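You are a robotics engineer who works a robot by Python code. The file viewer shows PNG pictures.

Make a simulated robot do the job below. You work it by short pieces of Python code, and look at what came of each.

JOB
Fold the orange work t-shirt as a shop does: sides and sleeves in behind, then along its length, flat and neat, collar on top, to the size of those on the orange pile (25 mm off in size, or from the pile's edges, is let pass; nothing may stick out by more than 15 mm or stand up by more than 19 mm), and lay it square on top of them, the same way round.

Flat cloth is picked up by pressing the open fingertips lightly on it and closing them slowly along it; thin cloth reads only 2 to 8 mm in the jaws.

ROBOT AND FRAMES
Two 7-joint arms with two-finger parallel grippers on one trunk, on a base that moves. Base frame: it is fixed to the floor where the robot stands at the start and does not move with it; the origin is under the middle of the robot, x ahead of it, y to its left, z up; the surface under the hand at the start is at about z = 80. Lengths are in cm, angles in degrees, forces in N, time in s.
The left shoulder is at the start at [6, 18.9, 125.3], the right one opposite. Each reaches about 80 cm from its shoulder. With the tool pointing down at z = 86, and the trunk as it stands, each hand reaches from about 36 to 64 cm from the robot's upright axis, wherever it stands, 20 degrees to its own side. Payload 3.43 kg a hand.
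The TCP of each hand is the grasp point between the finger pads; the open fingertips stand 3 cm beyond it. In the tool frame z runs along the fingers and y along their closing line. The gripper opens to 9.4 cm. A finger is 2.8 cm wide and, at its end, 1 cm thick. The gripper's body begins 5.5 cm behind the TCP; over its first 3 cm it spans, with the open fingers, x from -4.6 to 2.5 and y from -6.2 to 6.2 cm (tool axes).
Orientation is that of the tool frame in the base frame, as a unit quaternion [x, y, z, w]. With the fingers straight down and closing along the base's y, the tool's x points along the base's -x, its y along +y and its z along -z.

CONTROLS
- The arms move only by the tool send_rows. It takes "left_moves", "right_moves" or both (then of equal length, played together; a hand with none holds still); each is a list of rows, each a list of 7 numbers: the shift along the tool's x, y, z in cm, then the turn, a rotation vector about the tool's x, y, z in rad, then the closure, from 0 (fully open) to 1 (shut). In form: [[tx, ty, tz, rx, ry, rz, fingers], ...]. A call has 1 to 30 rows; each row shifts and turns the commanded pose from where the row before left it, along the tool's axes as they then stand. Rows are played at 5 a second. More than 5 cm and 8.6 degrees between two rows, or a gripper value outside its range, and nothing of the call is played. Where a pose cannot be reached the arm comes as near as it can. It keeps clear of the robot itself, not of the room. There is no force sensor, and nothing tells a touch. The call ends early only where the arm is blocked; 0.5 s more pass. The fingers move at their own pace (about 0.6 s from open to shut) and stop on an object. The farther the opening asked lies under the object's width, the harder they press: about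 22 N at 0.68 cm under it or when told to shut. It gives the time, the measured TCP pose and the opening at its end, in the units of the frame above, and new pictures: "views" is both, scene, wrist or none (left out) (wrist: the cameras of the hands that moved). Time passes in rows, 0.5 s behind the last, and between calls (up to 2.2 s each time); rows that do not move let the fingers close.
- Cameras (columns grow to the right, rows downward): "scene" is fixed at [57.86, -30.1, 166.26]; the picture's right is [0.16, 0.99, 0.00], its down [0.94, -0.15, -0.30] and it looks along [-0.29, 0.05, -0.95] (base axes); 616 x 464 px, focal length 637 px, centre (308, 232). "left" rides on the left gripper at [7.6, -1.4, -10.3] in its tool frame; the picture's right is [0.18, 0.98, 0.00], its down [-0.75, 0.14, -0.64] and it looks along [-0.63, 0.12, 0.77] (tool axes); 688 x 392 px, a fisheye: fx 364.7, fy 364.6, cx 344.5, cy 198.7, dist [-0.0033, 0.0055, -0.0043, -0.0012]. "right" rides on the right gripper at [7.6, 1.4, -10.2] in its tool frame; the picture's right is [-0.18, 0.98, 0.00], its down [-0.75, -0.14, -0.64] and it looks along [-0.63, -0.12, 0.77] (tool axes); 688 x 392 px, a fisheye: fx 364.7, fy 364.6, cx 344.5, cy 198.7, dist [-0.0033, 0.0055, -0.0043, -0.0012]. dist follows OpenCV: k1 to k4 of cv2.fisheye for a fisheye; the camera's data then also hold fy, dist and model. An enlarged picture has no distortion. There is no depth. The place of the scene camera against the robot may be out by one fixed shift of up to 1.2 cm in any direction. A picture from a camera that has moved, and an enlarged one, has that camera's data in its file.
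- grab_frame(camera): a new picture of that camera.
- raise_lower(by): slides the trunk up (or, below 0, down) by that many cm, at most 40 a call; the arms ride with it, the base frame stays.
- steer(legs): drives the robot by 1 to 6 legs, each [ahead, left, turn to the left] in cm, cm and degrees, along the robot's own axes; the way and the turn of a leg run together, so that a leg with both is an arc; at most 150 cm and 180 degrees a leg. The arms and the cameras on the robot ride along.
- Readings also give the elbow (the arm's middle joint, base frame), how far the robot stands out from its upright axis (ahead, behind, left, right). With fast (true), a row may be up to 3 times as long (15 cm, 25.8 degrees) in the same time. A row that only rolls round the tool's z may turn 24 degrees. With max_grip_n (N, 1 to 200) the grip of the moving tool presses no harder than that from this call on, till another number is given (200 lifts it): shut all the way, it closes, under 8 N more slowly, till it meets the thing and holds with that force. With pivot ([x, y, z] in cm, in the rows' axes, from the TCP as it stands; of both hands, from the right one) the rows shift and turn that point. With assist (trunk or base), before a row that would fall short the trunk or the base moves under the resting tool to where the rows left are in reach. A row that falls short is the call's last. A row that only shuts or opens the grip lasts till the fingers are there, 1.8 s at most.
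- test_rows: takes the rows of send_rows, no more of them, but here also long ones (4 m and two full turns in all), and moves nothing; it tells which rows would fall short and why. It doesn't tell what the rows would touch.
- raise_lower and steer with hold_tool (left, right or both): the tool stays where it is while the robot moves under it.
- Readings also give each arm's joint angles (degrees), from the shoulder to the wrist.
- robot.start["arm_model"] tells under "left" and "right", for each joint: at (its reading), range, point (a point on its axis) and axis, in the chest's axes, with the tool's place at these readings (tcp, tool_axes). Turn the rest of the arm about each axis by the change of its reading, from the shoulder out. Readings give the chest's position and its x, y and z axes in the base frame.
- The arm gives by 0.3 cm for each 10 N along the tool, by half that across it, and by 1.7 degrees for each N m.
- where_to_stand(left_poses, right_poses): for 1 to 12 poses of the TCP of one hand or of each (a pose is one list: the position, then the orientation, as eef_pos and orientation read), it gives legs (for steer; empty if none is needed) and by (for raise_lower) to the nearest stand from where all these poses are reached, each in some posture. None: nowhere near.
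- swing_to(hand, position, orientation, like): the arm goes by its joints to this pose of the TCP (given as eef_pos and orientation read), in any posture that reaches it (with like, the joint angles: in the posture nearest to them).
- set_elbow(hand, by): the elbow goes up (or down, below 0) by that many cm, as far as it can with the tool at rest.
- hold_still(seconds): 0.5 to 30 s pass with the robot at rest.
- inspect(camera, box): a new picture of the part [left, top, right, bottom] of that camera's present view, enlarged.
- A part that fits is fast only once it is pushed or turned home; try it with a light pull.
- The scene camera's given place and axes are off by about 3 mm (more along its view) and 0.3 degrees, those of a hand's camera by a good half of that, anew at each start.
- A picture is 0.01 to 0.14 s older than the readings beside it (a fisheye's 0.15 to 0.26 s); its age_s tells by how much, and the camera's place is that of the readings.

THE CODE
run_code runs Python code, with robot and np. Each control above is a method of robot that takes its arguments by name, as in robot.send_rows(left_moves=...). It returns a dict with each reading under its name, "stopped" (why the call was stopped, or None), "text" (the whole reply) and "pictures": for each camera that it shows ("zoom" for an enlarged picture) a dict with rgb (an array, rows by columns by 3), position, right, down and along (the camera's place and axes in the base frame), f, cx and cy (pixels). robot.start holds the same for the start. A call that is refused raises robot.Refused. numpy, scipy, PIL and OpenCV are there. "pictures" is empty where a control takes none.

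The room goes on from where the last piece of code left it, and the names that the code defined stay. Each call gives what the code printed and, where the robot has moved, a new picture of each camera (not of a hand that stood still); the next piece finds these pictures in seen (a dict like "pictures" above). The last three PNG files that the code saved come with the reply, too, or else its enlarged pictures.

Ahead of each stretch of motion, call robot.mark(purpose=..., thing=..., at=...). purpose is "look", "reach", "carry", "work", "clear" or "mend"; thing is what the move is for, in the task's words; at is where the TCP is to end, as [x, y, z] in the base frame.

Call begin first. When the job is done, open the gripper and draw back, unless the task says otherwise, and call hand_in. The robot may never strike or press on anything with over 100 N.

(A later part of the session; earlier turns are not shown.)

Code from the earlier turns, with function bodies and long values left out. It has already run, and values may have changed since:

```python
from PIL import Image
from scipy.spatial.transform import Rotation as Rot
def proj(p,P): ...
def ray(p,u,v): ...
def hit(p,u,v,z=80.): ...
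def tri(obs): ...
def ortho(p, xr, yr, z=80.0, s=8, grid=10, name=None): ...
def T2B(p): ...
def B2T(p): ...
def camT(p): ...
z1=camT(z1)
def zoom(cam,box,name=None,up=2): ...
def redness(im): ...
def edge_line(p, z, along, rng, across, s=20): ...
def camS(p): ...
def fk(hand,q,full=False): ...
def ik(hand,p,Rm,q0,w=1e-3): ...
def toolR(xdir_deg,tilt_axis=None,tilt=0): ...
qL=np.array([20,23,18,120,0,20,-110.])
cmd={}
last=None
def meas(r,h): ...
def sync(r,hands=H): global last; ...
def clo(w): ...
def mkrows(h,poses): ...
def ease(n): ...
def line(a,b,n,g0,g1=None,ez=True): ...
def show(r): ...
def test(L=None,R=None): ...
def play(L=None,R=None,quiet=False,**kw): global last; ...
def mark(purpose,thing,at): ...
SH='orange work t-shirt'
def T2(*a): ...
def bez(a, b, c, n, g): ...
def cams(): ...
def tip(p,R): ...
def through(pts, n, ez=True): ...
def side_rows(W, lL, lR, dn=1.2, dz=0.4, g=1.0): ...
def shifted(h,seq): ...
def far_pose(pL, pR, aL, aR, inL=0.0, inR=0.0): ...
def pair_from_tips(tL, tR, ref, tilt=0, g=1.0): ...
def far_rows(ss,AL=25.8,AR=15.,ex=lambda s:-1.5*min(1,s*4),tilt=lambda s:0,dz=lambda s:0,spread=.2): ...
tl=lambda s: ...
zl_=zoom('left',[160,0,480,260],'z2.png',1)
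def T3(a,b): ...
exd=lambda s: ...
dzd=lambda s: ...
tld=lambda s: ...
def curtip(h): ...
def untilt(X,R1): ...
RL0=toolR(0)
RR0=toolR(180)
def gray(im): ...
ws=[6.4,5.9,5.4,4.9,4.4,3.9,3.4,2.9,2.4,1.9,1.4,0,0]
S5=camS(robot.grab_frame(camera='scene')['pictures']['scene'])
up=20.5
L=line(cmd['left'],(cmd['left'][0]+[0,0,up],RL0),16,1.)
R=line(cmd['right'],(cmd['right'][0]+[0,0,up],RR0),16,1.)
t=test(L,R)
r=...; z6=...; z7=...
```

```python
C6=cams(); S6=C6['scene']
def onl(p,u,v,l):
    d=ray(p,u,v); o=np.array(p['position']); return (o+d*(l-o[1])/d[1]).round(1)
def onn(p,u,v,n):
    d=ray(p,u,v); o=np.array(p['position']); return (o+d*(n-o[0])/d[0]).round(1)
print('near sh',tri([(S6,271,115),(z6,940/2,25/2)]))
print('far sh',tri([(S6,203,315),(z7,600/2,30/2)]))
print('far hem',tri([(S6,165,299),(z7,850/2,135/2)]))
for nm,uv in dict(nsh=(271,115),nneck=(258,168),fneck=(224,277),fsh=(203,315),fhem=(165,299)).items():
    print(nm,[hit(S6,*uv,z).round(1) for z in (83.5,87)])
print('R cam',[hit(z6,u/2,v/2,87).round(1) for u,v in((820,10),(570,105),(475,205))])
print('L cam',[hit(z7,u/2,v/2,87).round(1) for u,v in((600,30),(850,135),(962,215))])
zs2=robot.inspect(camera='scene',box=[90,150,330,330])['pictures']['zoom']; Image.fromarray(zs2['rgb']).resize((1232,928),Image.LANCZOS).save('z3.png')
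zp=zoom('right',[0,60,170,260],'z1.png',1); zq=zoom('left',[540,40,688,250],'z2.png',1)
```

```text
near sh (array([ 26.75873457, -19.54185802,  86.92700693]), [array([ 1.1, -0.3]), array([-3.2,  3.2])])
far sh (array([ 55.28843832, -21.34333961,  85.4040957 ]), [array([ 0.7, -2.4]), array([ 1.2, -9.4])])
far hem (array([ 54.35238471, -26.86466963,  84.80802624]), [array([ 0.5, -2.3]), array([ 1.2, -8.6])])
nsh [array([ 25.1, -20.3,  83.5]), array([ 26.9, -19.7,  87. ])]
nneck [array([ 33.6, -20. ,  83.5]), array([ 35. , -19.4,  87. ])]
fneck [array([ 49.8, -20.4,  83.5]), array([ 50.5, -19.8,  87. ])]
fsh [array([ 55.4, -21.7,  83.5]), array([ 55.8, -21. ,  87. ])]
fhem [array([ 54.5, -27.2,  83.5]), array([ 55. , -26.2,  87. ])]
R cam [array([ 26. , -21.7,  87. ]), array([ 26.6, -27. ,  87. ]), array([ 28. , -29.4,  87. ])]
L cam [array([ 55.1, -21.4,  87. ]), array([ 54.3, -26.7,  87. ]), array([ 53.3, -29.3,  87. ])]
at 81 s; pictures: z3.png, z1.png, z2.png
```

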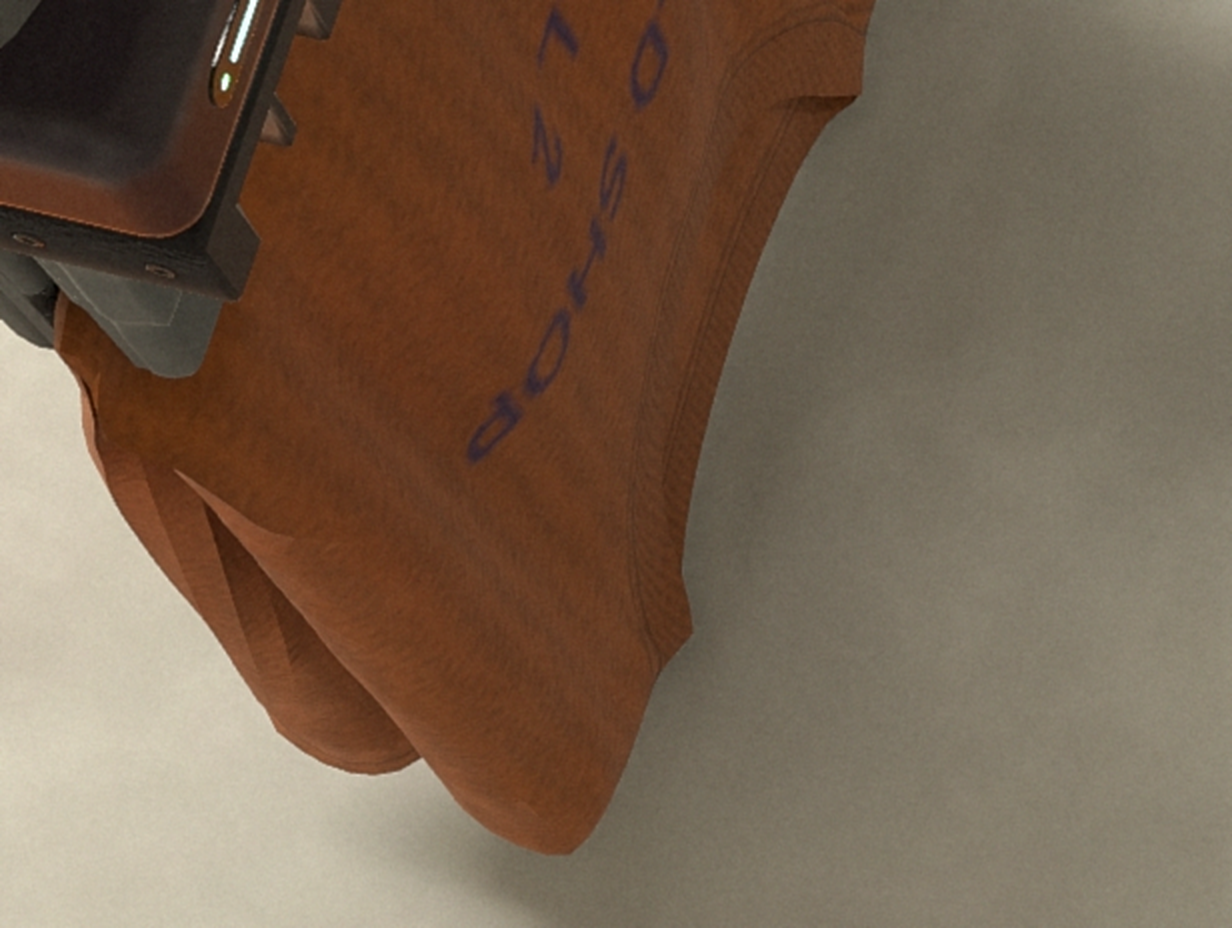

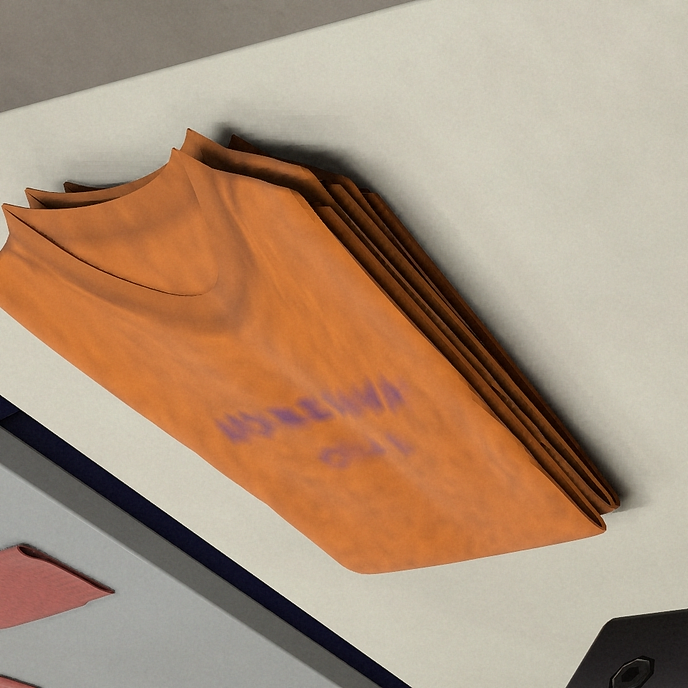

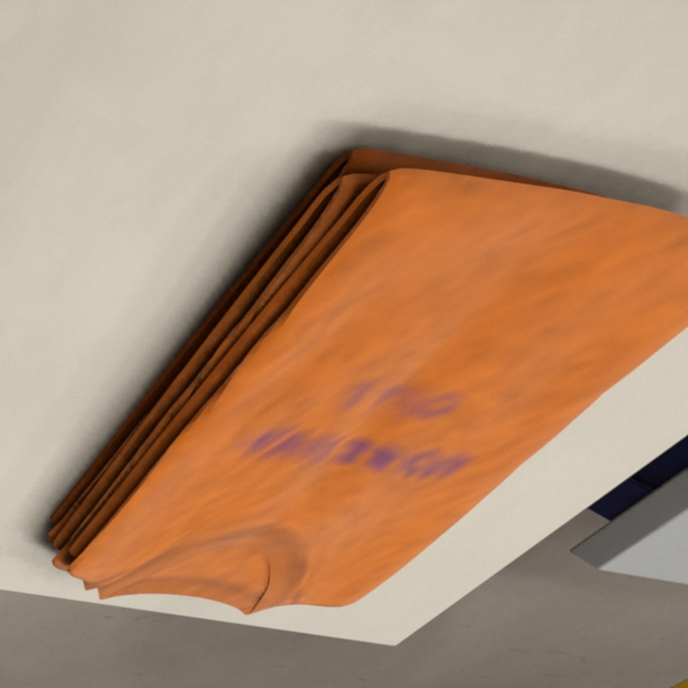

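```python
print('leg foot',hit(z1,900/2,148/2,0).round(1),hit(z1,918/2,188/2,0).round(1))
for z in (10,15,20,25): print('base',z,[hit(zl_,u,v,z).round(1) for u,v in((200,122),(303,172),(140,395),(238,425))])
print(last['stands out'])
for nm,a,b in (('neckL',(176,149),(103,599)),('neckR',(4,205),(248,614)),('foldL',(606,528),(390,170)),('foldLbot',(620,503),(350,151)),('shL',(300,193),(72,572))):
    print(nm,tri([(zp,*a),(zq,*b)]))
for bn,cz in ((-4,141),(4,141),(6,141)):
    for n,z,t in ((21,121.5,0),(21,121.5,10),(30,117,10),(44,103,10),(56.5,91.4,0),(56.5,91.4,10)):
        p,Rm=tip([n,11.35,z-3],toolR(90,(0,1,0),t))
        q,e=ik('left',p-[bn,0,cz],Rm,qL); print(bn,(n,z,t),q.round(0),round(e,2))
```

```text
leg foot [  23.1 -113.5    0. ] [  26.4 -113.6    0. ]
base 10 [array([-13.8,  -4.2,  10. ]), array([ 3. , -4.8, 10. ]), array([-15.1, -52. ,  10. ]), array([  3.8, -50.3,  10. ])]
base 15 [array([-12. ,  -3.6,  15. ]), array([ 4.1, -4.2, 15. ]), array([-13.2, -49.3,  15. ]), array([  4.9, -47.6,  15. ])]
base 20 [array([-10.1,  -3.1,  20. ]), array([ 5.2, -3.6, 20. ]), array([-11.2, -46.6,  20. ]), array([  6., -45.,  20.])]
base 25 [array([-8.2, -2.5, 25. ]), array([ 6.3, -3. , 25. ]), array([ -9.3, -43.8,  25. ]), array([  7. , -42.3,  25. ])]
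[62.0, 24.0, 28.0, 28.0]
neckL (array([ 23.56173023, -77.78015745,  85.29691737]), [array([ 1.9, -0.5]), array([1.2, 0.7])])
neckR (array([ 24.27451427, -91.83241683,  85.35376253]), [array([ 3.1, -1. ]), array([1.9, 1.1])])
foldL (array([ 57.83957806, -70.75504727,  85.73683366]), [array([ 1.3, -0.8]), array([2.8, 0.6])])
foldLbot (array([ 58.13136763, -71.51286106,  81.93087659]), [array([ 1.3, -0.8]), array([2.7, 0.6])])
shL (array([ 27.0970888 , -71.32963297,  86.65320025]), [array([-0.8,  0.3]), array([-0.5, -0.3])])
-4 (21, 121.5, 0) [-22.   8.  24. 140.  -0.   8. -68.] 0.0
-4 (21, 121.5, 10) [-18.  15.  19. 135.   9.  21. -80.] 0.0
-4 (30, 117, 10) [-13.  31.  18. 115.   5.  25. -82.] 0.0
-4 (44, 103, 10) [ -9.  72.   8.  73.   3.  37. -83.] 0.0
-4 (56.5, 91.4, 0) [ -8. 119. -12.  20.  -0.  50. -82.] 2.22
-4 (56.5, 91.4, 10) [ -7. 117. -12.  22.   1.  54. -83.] 4.89
4 (21, 121.5, 0) [-35. -10.  40. 146.  -0.   4. -55.] 0.0
4 (21, 121.5, 10) [-27.   4.  27. 146.  22.  12. -85.] 0.0
4 (30, 117, 10) [-18.  24.  23. 130.  13.  13. -85.] 0.0
4 (44, 103, 10) [-11.  61.  17.  91.   5.  22. -84.] 0.0
4 (56.5, 91.4, 0) [ -9.  96.   2.  53.  -0.  29. -81.] 0.0
4 (56.5, 91.4, 10) [ -9. 113. -12.  35.   2.  54. -83.] 0.19
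6 (21, 121.5, 0) [-40. -17.  45. 146.  -0.   6. -50.] 0.1
6 (21, 121.5, 10) [-30.  -2.  34. 146.  25.  12. -85.] 0.0
6 (30, 117, 10) [-19.  22.  25. 133.  18.  11. -89.] 0.0
6 (44, 103, 10) [-12.  59.  19.  95.   7.  18. -84.] 0.0
6 (56.5, 91.4, 0) [-10.  91.   6.  59.  -0.  24. -80.] 0.0
6 (56.5, 91.4, 10) [ -9. 103.  -3.  44.   2.  46. -83.] 0.0
at 81 s; pictures: none, as the robot has not moved
```

```python
def pack(cn,cl,ztip,yaw,tilt=0,half=11.5,dz=.45,g=1.):
    # yaw 0: left hand on the left, fold line along l ; yaw -90: as picked up
    M=Rot.from_euler('z',np.radians(yaw)).as_matrix(); d=M@np.array([0,half,0]); c=np.array([cn,cl,ztip])
    return (*tip(c+d-[0,0,dz/2],M@toolR(90,(0,1,0),tilt)),g),(*tip(c-d+[0,0,dz/2],M@toolR(270,(0,1,0),tilt)),g)
c0=(curtip('left')+curtip('right'))/2; print(c0)
LR=[]
for t_ in ease(20):
    yaw=-90+93*t_; k=1-np.cos(np.radians(90*t_))
    LR.append(pack(c0[0]+(27-c0[0])*k,c0[1]+(-26.4-c0[1])*t_,c0[2]+3.5*min(1,t_*2),yaw,tilt=8*k,half=11.38+.12*t_))
L=[a for a,b in LR];R=[b for a,b in LR]
t=test(L,R);print(t)
if t.startswith('every'):
    mark('carry',SH,[57,-98,91])
    r=play(L,R)
    z6=zoom('right',[220,0,460,200],'z1.png',1); z7=zoom('left',[220,0,460,200],'z2.png',1)
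    zs=robot.inspect(camera='scene',box=[100,0,400,225])['pictures']['zoom']; Image.fromarray(zs['rgb']).resize((1232,928),Image.LANCZOS).save('z3.png')
```

```text
[ 40.64846107 -24.41371003 117.06      ]
every row is in reach
left pos [ 26.78 -14.88 123.45] err [-0.03  0.01  0.14] rot err [ 0.2  0.  -0.2] open 0.78 q [-23.4, 1.5, 33.3, 126.0, 7.6, 26.6, -70.7]
right pos [ 28.07 -37.86 123.94] err [0.05 0.   0.18] rot err [-0.3  0.1  0. ] open 0.84 q [-12.5, -7.1, 43.9, 119.4, 1.8, 31.8, -82.2]
stopped None clock 85.4 chest [  1.1 -23.9 141.2]
at 87 s; pictures: scene, right, left, z1.png, z2.png, z3.png
```

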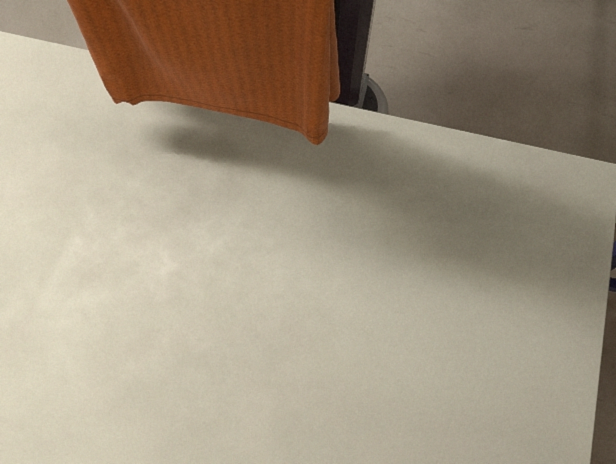

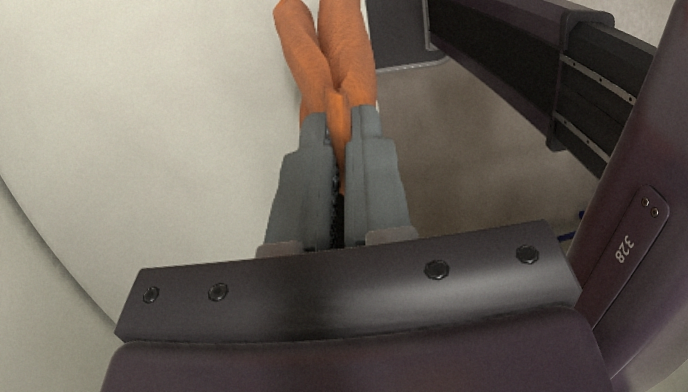

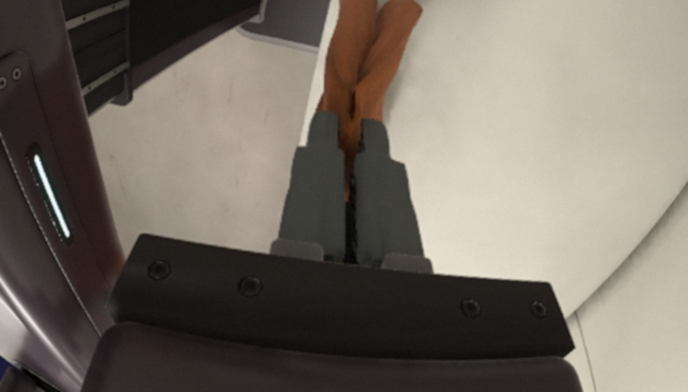

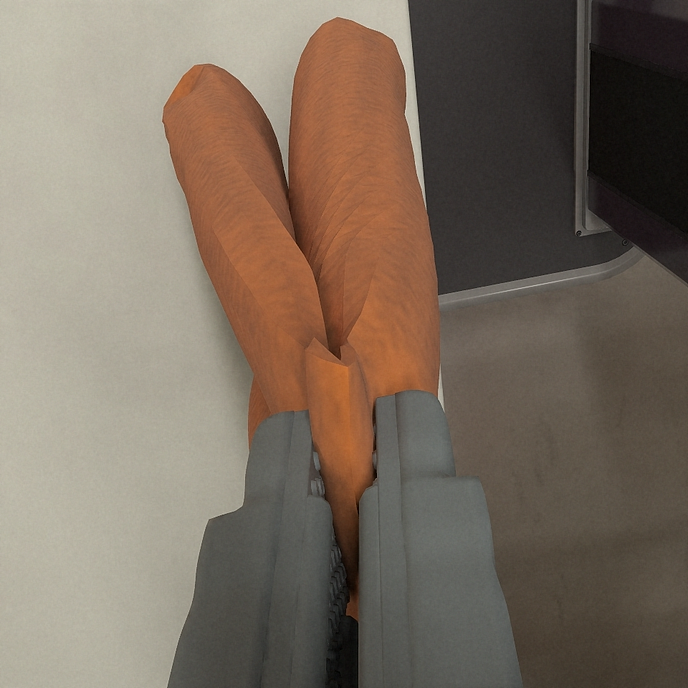

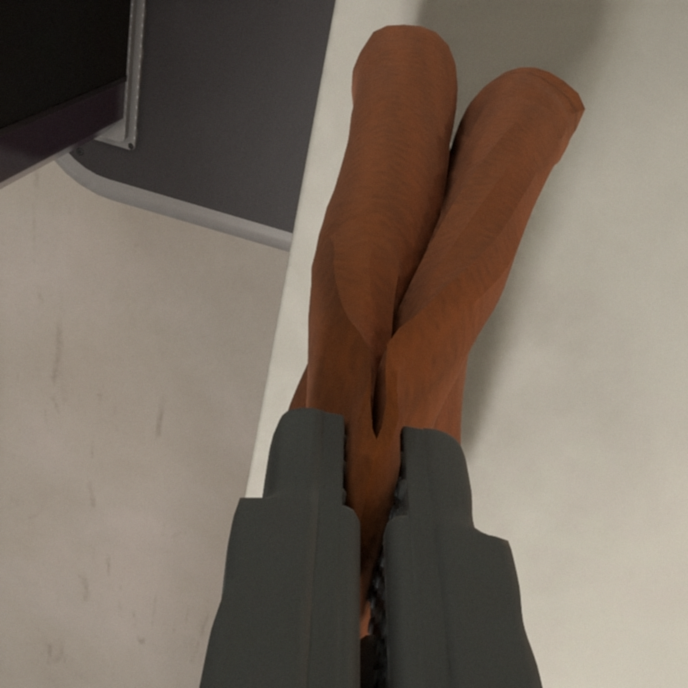

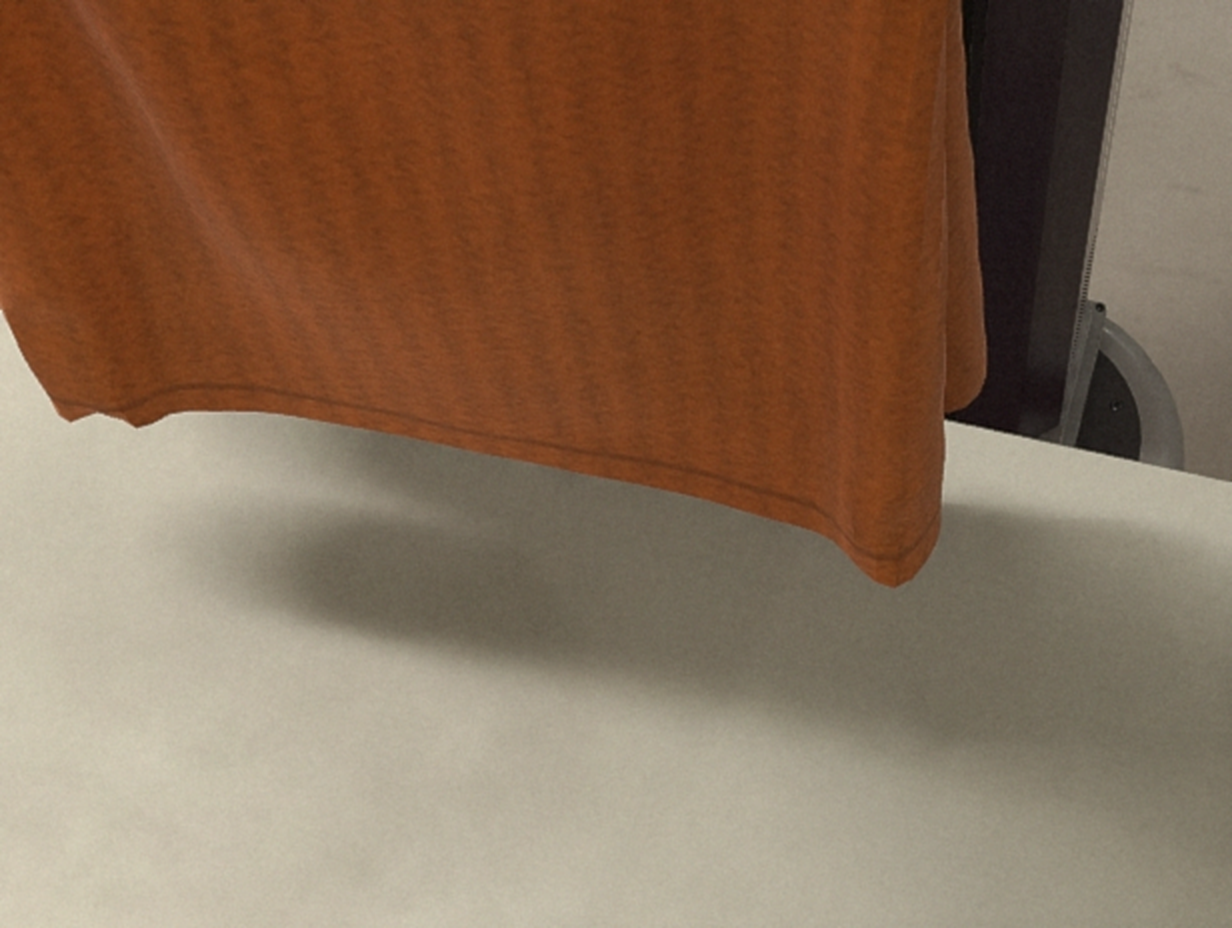

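```python
C7=cams()
print('hem L',tri([(C7['scene'],318,145),(z7,583,108)]),'hem R',tri([(C7['scene'],117,104),(z6,165,115)]))
print([hit(C7['scene'],*uv,90.3).round(1) for uv in((117,104),(160,101),(220,111),(290,124),(318,145),(328,135),(340,95))])
r=robot.steer(legs=[[-5.5,-60,0]]); sync(r); show(r); print(r['robot x, y, heading'])
```

```text
hem L (array([ 31.24501692, -12.23849718,  90.23910682]), [array([-1.6, -0.6]), array([ 2.6, -6. ])]) hem R (array([ 31.57148155, -39.39892318,  90.20431322]), [array([ 0.7, -0.5]), array([-2.7, -1.3])])
[array([ 31.7, -39.4,  90.3]), array([ 30. , -34. ,  90.3]), array([ 29.5, -25.8,  90.3]), array([ 29.2, -16.3,  90.3]), array([ 31.3, -12. ,  90.3]), array([ 29.6, -11.1,  90.3]), array([ 23.5, -10.8,  90.3])]
left pos [ 21.03 -73.3  123.42] err [0. 0. 0.] rot err [0. 0. 0.] open 0.78 q [-23.4, 1.5, 33.3, 125.9, 7.5, 26.7, -70.7]
right pos [ 22.18 -96.27 123.94] err [0. 0. 0.] rot err [0. 0. 0.] open 0.84 q [-12.5, -7.1, 43.9, 119.4, 1.9, 31.8, -82.2]
stopped None clock 90.9 chest [ -4.7 -82.1 141.2]
[-35.72, -74.05, -22.9]
at 91 s; pictures: scene, right, left
```

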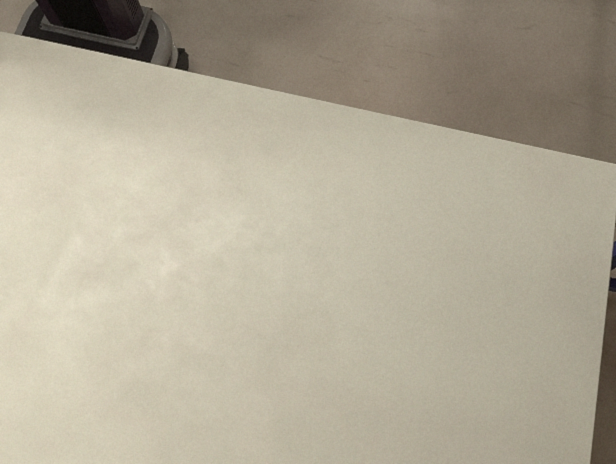

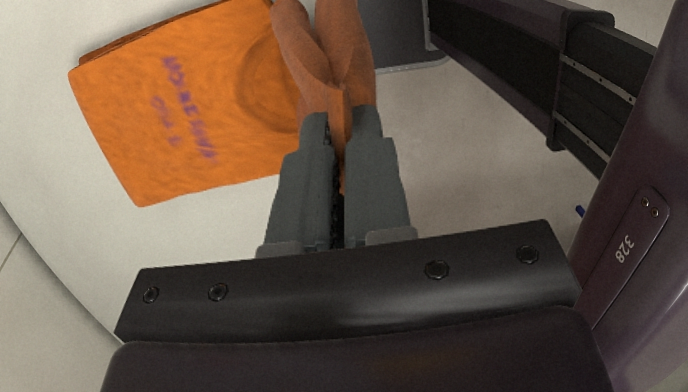

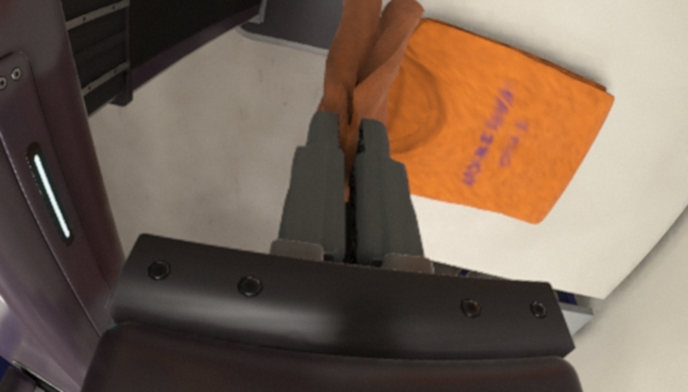

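```python
C8=cams()
a=ortho(C8['left'],(12,68),(-108,-64),z=85.3,s=15,grid=2); b=ortho(C8['right'],(12,68),(-108,-64),z=85.75,s=15,grid=2)
Image.fromarray(np.hstack([a,b])).save('o.png')
for h,z in (('left',85.3),('right',85.75)):
    for nm,al,rng,ac in (('far','l',(-96,-76),(56,64)),('leftside','n',(33,56),(-76,-67)),('rightside','n',(33,56),(-105,-96))):
        e=edge_line(C8[h],z,al,rng,ac); k=np.polyfit(*e.T,1); print(h,nm,e[:,1].mean().round(2),np.degrees(k[0]).round(2),len(e))
print(tri([(C8['left'],613,98),(C8['right'],139,205)]),tri([(C8['left'],538,221),(C8['right'],69,74)]))
```

```text
left far 58.36 -0.92 40
left leftside -71.94 0.9 45
left rightside -99.56 3.56 46
right far 58.24 -1.75 40
right leftside -72.44 0.94 46
right rightside -100.15 6.0 23
(array([ 57.10321743, -72.47861178,  85.56734274]), [array([-0.6, -0.2]), array([-0.4,  0.4])]) (array([ 57.76381386, -98.30565044,  85.41248211]), [array([1.1, 0.9]), array([ 1.5, -0.8])])
at 91 s; pictures: o.png
```

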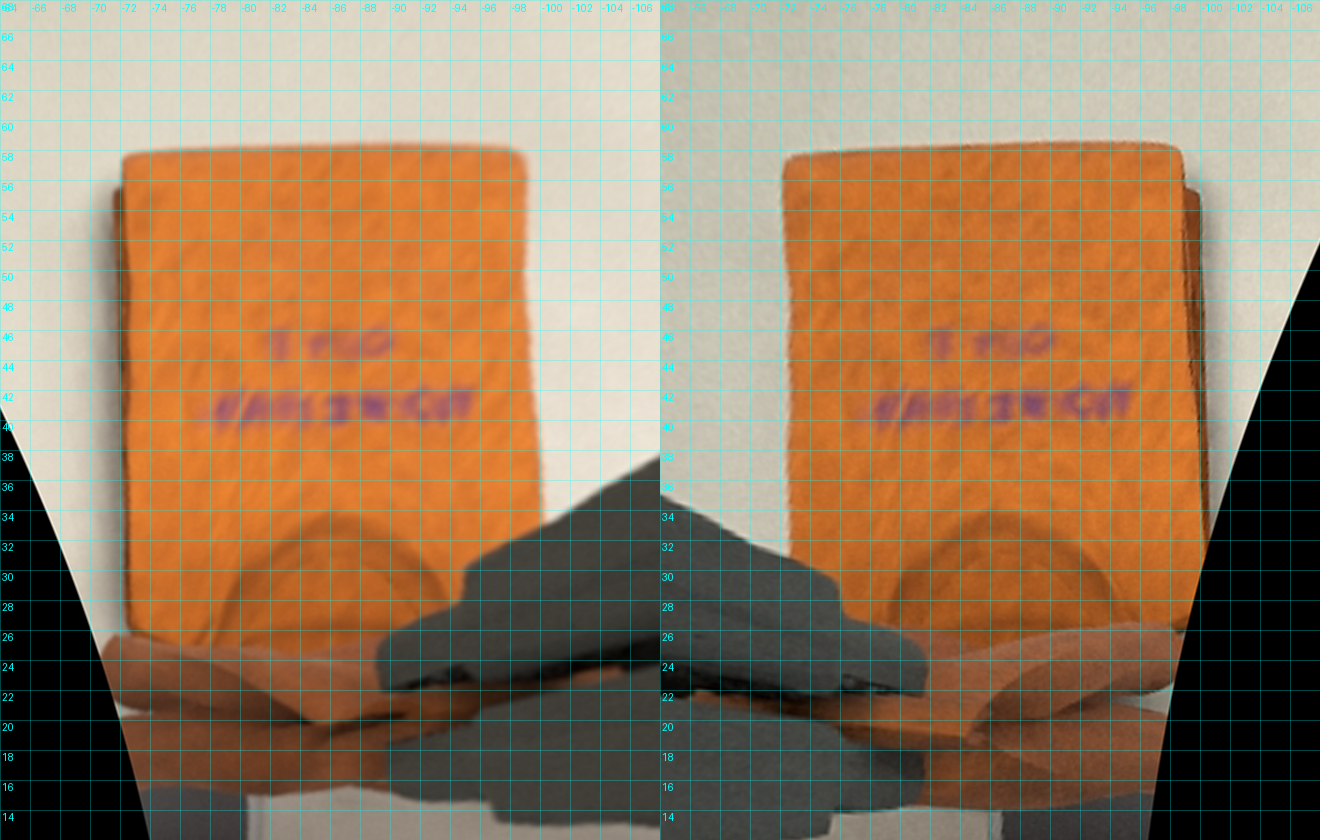

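```python
ZP=85.5
c0=(curtip('left')+curtip('right'))/2; print(c0)
def lay(Wp,n):
    LR=[pack(w[0],w[1],ZP+w[2],w[3],tilt=w[4]) for w in through(Wp,n)]
    return [a for a,b in LR],[b for a,b in LR]
L,R=lay([[c0[0],c0[1],c0[2]-ZP,2.7,8],[21.0,-86.6,32.6,1.8,8],[22.2,-87.0,30.2,1.5,9],[25.5,-86.9,28,1.5,10],[28.5,-86.8,25.5,1.5,10]],14)
t=test(L,R);print(t)
if t.startswith('every'):
    mark('carry',SH,[56.5,-97.5,91.5])
    r=play(L,R)
    z6=zoom('right',[160,0,460,200],'z1.png',1); z7=zoom('left',[220,0,520,200],'z2.png',1)
```

```text
[ 21.1819427  -84.80749031 120.71019937]
every row is in reach
left pos [ 28.73 -75.47 113.74] err [ 0.01 -0.18  0.01] rot err [-0.1 -0.2  0.1] open 0.78 q [-20.6, 26.5, 37.4, 102.0, 9.7, 23.4, -76.6]
right pos [ 29.34 -98.38 114.17] err [ 0.02 -0.1  -0.01] rot err [ 0.2 -0.1  0.1] open 0.84 q [-5.7, 20.1, 45.4, 99.5, 1.9, 24.8, -88.1]
stopped None clock 95.3 chest [ -4.6 -82.3 141.3]
at 96 s; pictures: scene, right, left, z1.png, z2.png
```

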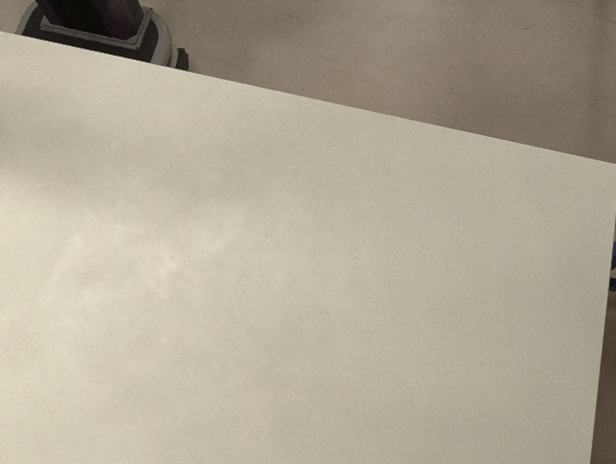

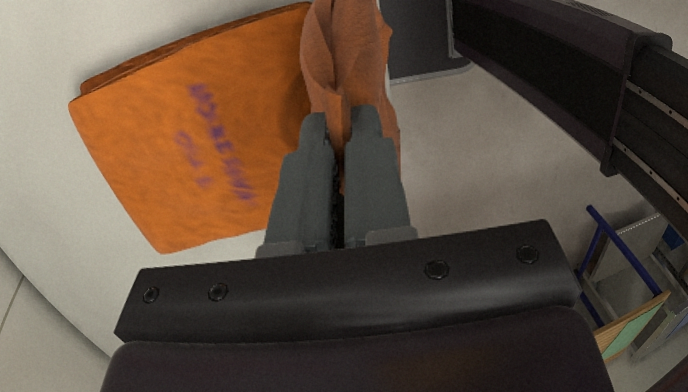

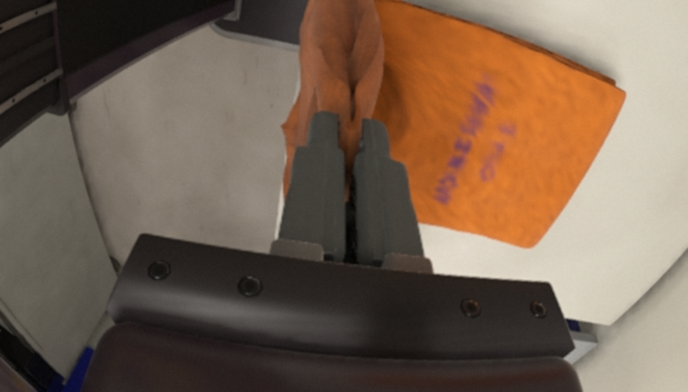

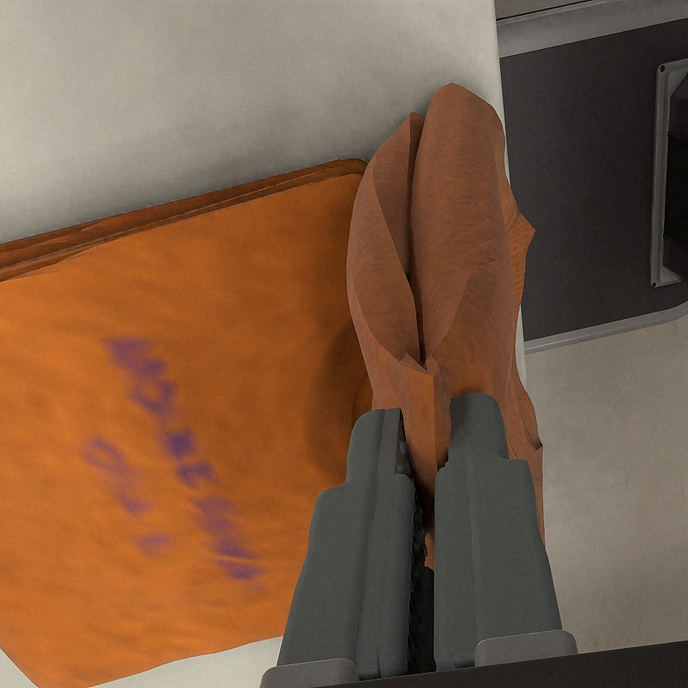

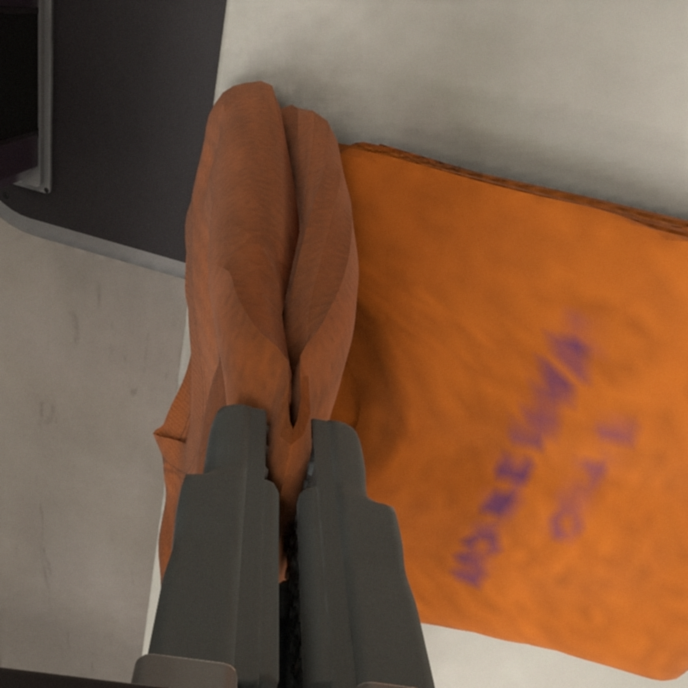

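```python
for z in (81,83): print(z,'R',hit(z6,450,83,z+.4).round(1),hit(z6,414,112,z+.4).round(1),'L',hit(z7,255,82,z).round(1),hit(z7,305,108,z).round(1))
r=robot.steer(legs=[[8.5,0,0]]); sync(r); show(r)
c0=(curtip('left')+curtip('right'))/2; print(c0)
L,R=lay([[c0[0],c0[1],c0[2]-ZP,1.5,10],[42.5,-86.6,21.2,1.5,10],[47.5,-86.4,16,1.5,10]],9)
t=test(L,R);print(t)
if t.startswith('every') and not r['stopped']:
    r=play(L,R)
    z6=zoom('right',[200,0,560,240],'z1.png',2); z7=zoom('left',[130,0,490,240],'z2.png',2)
```

```text
81 R [  22.  -102.5   81.4] [  24.1 -101.6   81.4] L [ 21.1 -71.7  81. ] [ 23.9 -72.2  81. ]
83 R [  22.4 -102.7   83.4] [  24.4 -101.8   83.4] L [ 21.5 -71.5  83. ] [ 24.1 -72.   83. ]
left pos [ 37.24 -75.55 113.72] err [0. 0. 0.] rot err [0. 0. 0.] open 0.78 q [-20.7, 26.5, 37.4, 102.0, 9.4, 23.4, -76.3]
right pos [ 37.77 -98.6  114.12] err [0. 0. 0.] rot err [0. 0. 0.] open 0.84 q [-5.6, 20.0, 45.4, 99.6, 1.9, 24.7, -88.2]
stopped None clock 97.6 chest [  4.  -82.4 141.3]
[ 36.99202955 -87.08055204 110.96450186]
every row is in reach
left pos [ 47.58 -74.85 104.25] err [-0.14  0.04  0.02] rot err [-0.  -0.1 -0.1] open 0.78 q [-14.7, 55.3, 29.6, 73.0, 5.3, 31.6, -78.1]
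right pos [ 48.28 -97.89 104.65] err [-0.04 -0.01 -0.03] rot err [ 0.2 -0.1 -0.1] open 0.84 q [-5.2, 51.3, 36.2, 69.2, 1.3, 33.0, -87.9]
stopped None clock 100.1 chest [  3.9 -82.4 141.3]
at 101 s; pictures: scene, right, left, z1.png, z2.png
```

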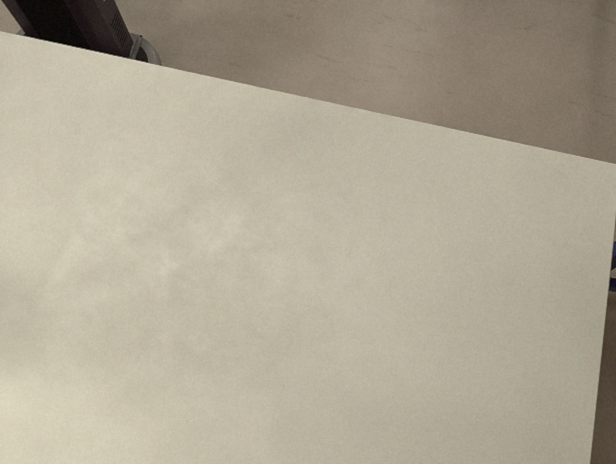

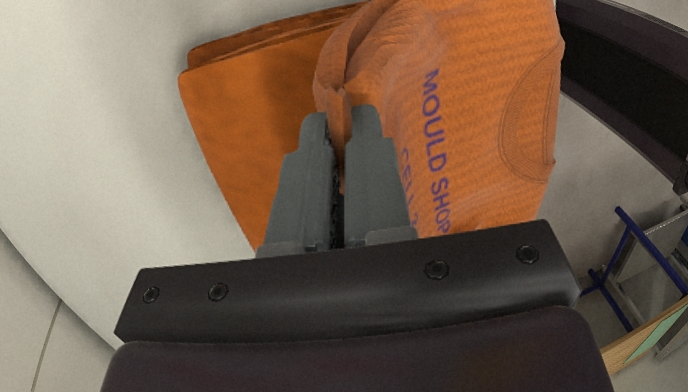

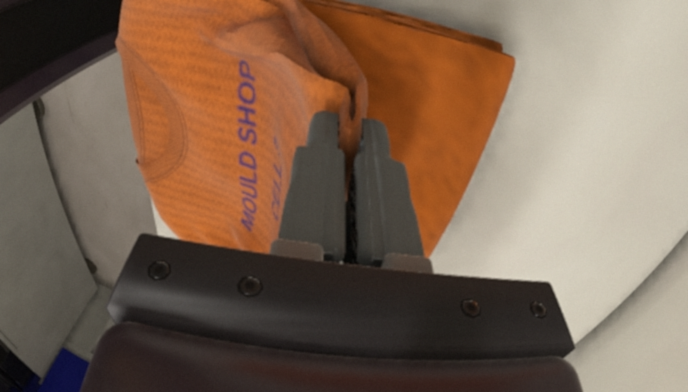

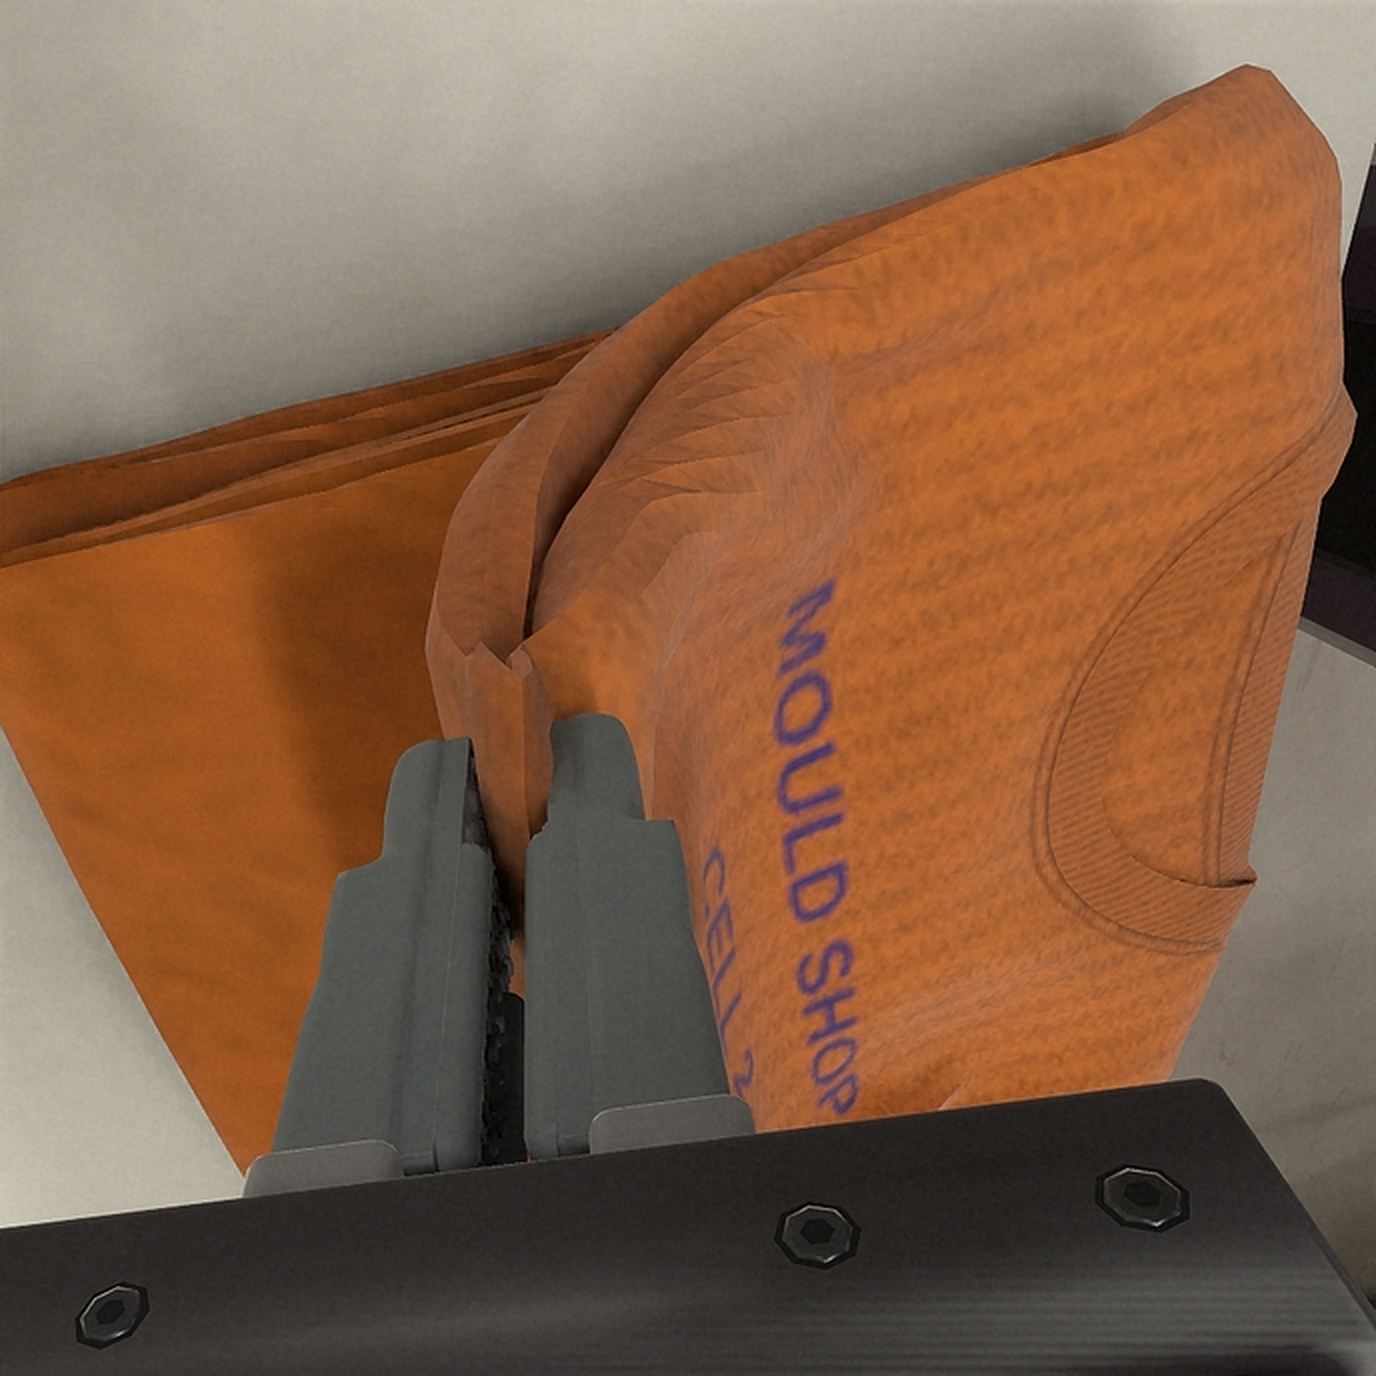

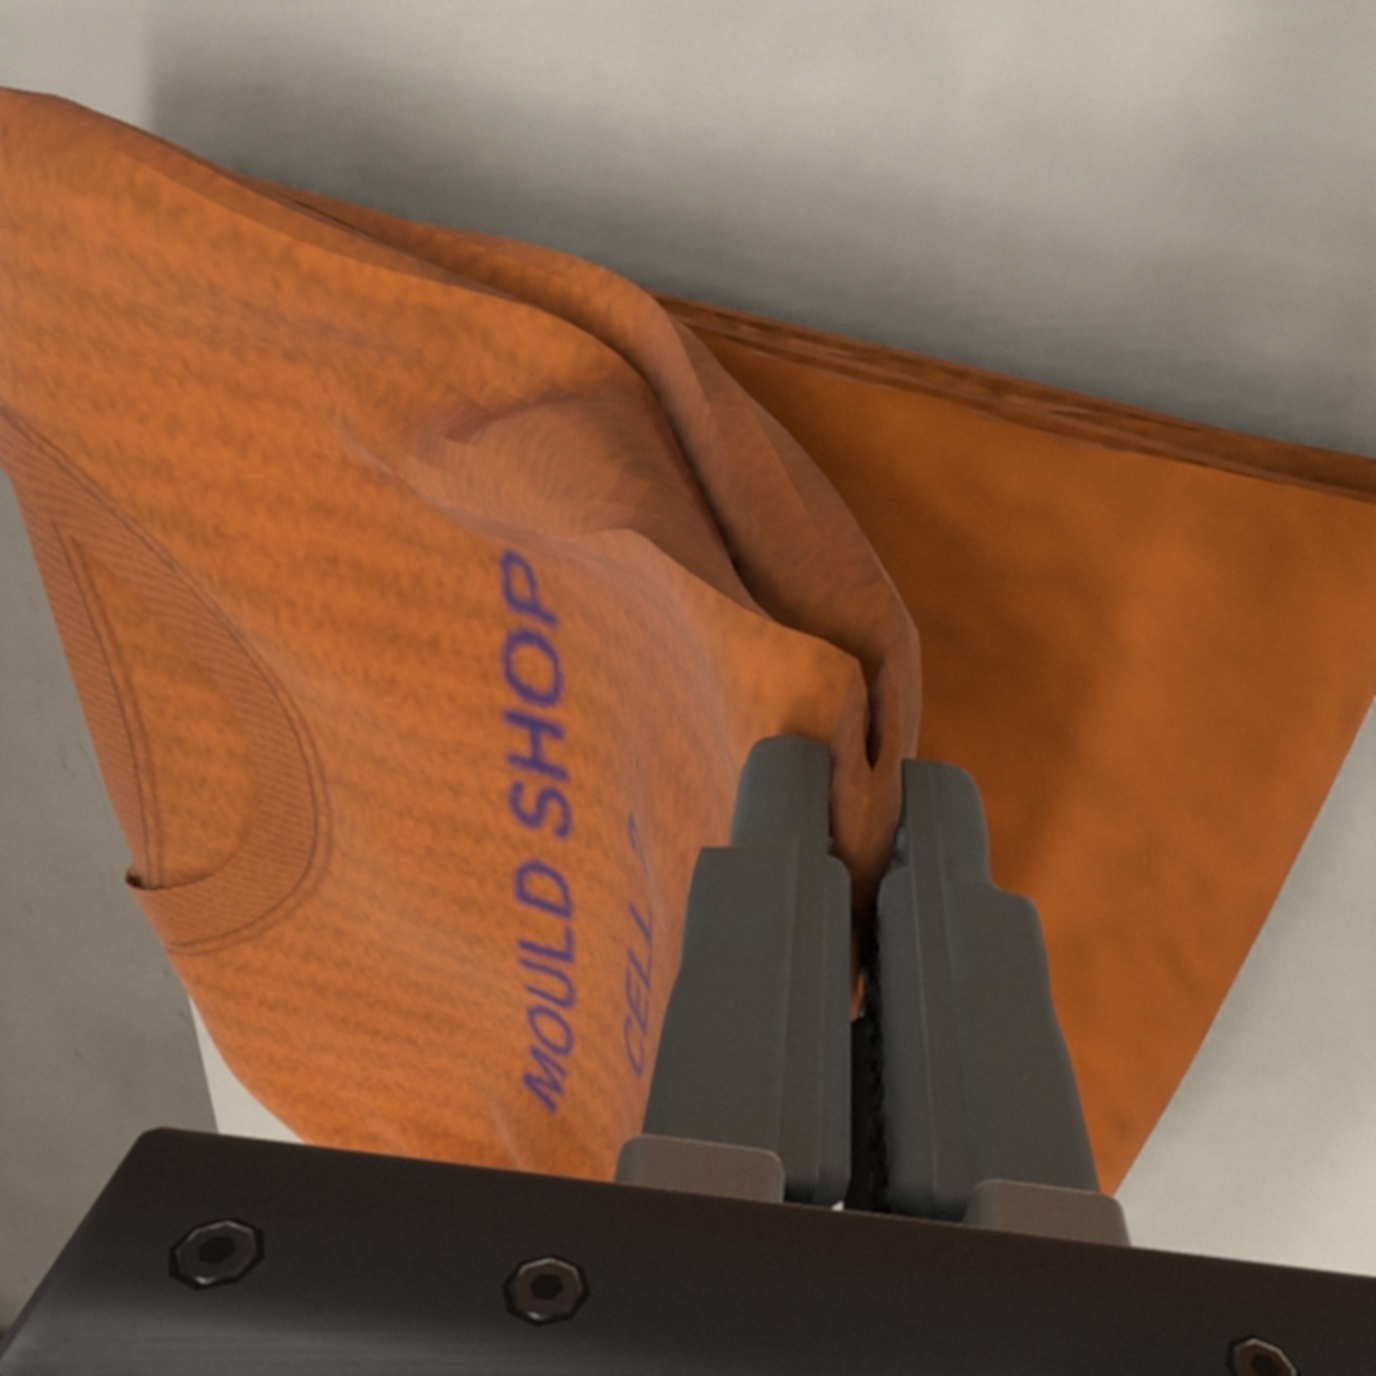

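```python
C9=cams()
def T4(a,b):
    X,e=tri([(z6,a[0]/2,a[1]/2),(z7,b[0]/2,b[1]/2)]); return X.round(1),e
print('collar bottom',T4((1035,800),(327,800)))
print('M',T4((815,600),(543,1100)),'P',T4((835,1100),(520,565)))
print('neckL',T4((1255,880),(0,480)),'neckR',T4((1355,412),(128,880)))
for z in (85,87,88.5):
    print(z,'R',[hit(z6,u/2,v/2,z+.2)[:2].round(1) for u,v in((1248,66),(1120,140),(1000,175),(880,210),(705,270))],'L',[hit(z7,u/2,v/2,z-.2)[:2].round(1) for u,v in((0,88),(70,100),(240,178),(400,228),(600,265))])
a=ortho(C9['left'],(12,68),(-108,-64),z=87.3,s=15,grid=2); b=ortho(C9['right'],(12,68),(-108,-64),z=87.75,s=15,grid=2)
Image.fromarray(np.hstack([a,b])).save('o.png')
for h,z in (('left',84.7),('right',85.1)):
    e=edge_line(C9[h],z,'l',(-96,-76),(56,64)); k=np.polyfit(*e.T,1); print(h,'far',e[:,1].mean().round(2),np.degrees(k[0]).round(2),len(e))
print(hit(C9['left'],515,57,84.7).round(1),hit(C9['right'],178,75,85.1).round(1))
```

```text
collar bottom (array([ 31.3, -86.6,  87.7]), [array([0.3, 0.1]), array([ 0.3, -0. ])])
M (array([ 38.9, -94.9,  89.4]), [array([-0. ,  0.2]), array([-0.,  0.])]) P (array([ 37.9, -77.4,  89.3]), [array([2.8, 0.1]), array([4.1, 0.5])])
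neckL (array([ 21.9, -80.2,  86.4]), [array([-1.7, -0.2]), array([-2.2,  0. ])]) neckR (array([ 21.4, -94.7,  84.6]), [array([0.5, 0.2]), array([0.4, 0. ])])
85 R [array([  27.2, -103.1]), array([  30. , -102.2]), array([  32.9, -102.1]), array([  35.7, -101.9]), array([  39.9, -101.5])] L [array([ 23.2, -71.6]), array([ 24.9, -71.5]), array([ 28.9, -72.1]), array([ 32.8, -72.2]), array([ 37.6, -71.8])]
87 R [array([  28.6, -103.3]), array([  31.3, -102.5]), array([  34. , -102.3]), array([  36.6, -102.1]), array([  40.5, -101.7])] L [array([ 24.8, -71.3]), array([ 26.4, -71.2]), array([ 30.2, -71.7]), array([ 33.8, -71.9]), array([ 38.3, -71.5])]
88.5 R [array([  29.7, -103.4]), array([  32.2, -102.6]), array([  34.8, -102.5]), array([  37.3, -102.3]), array([  41., -102.])] L [array([ 26.1, -71.1]), array([ 27.6, -71. ]), array([ 31.1, -71.5]), array([ 34.5, -71.6]), array([ 38.8, -71.3])]
left far 59.09 -1.9 32
right far 59.49 -2.21 32
[ 58.2 -72.1  84.7] [ 59.1 -98.4  85.1]
at 101 s; pictures: o.png
```

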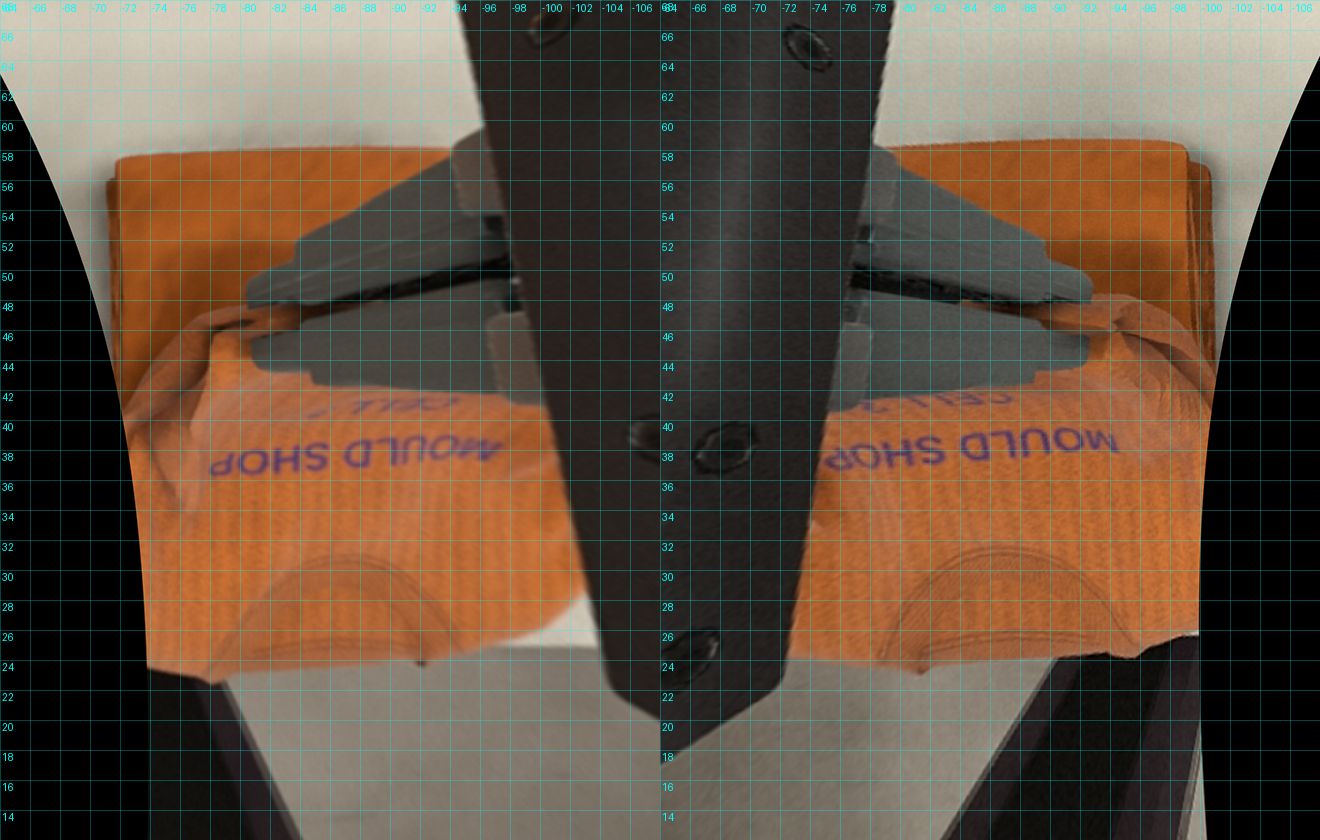

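```python
c0=(curtip('left')+curtip('right'))/2
L,R=lay([[c0[0],c0[1],c0[2]-ZP,1.5,10],[51.8,-86.0,11,1.7,10],[55.2,-85.7,6,2,9],[56.6,-85.6,2.8,2,8]],11)
t=test(L,R);print(t)
if t.startswith('every'):
    r=play(L,R)
    z6=zoom('right',[200,0,688,300],'z1.png',2); z7=zoom('left',[0,0,488,300],'z2.png',2)
```

```text
every row is in reach
left pos [ 56.62 -74.1   91.02] err [ 0.01 -0.01 -0.03] rot err [-0.1 -0.  -0.1] open 0.81 q [-11.4, 106.2, 3.0, 26.2, 2.4, 52.4, -77.8]
right pos [ 57.38 -97.06  91.47] err [-0.04  0.01 -0.03] rot err [ 0.2  0.2 -0.2] open 0.84 q [-5.4, 106.0, 3.1, 25.3, 0.8, 53.7, -87.5]
stopped None clock 103.5 chest [  3.9 -82.4 141.2]
at 104 s; pictures: scene, right, left, z1.png, z2.png
```

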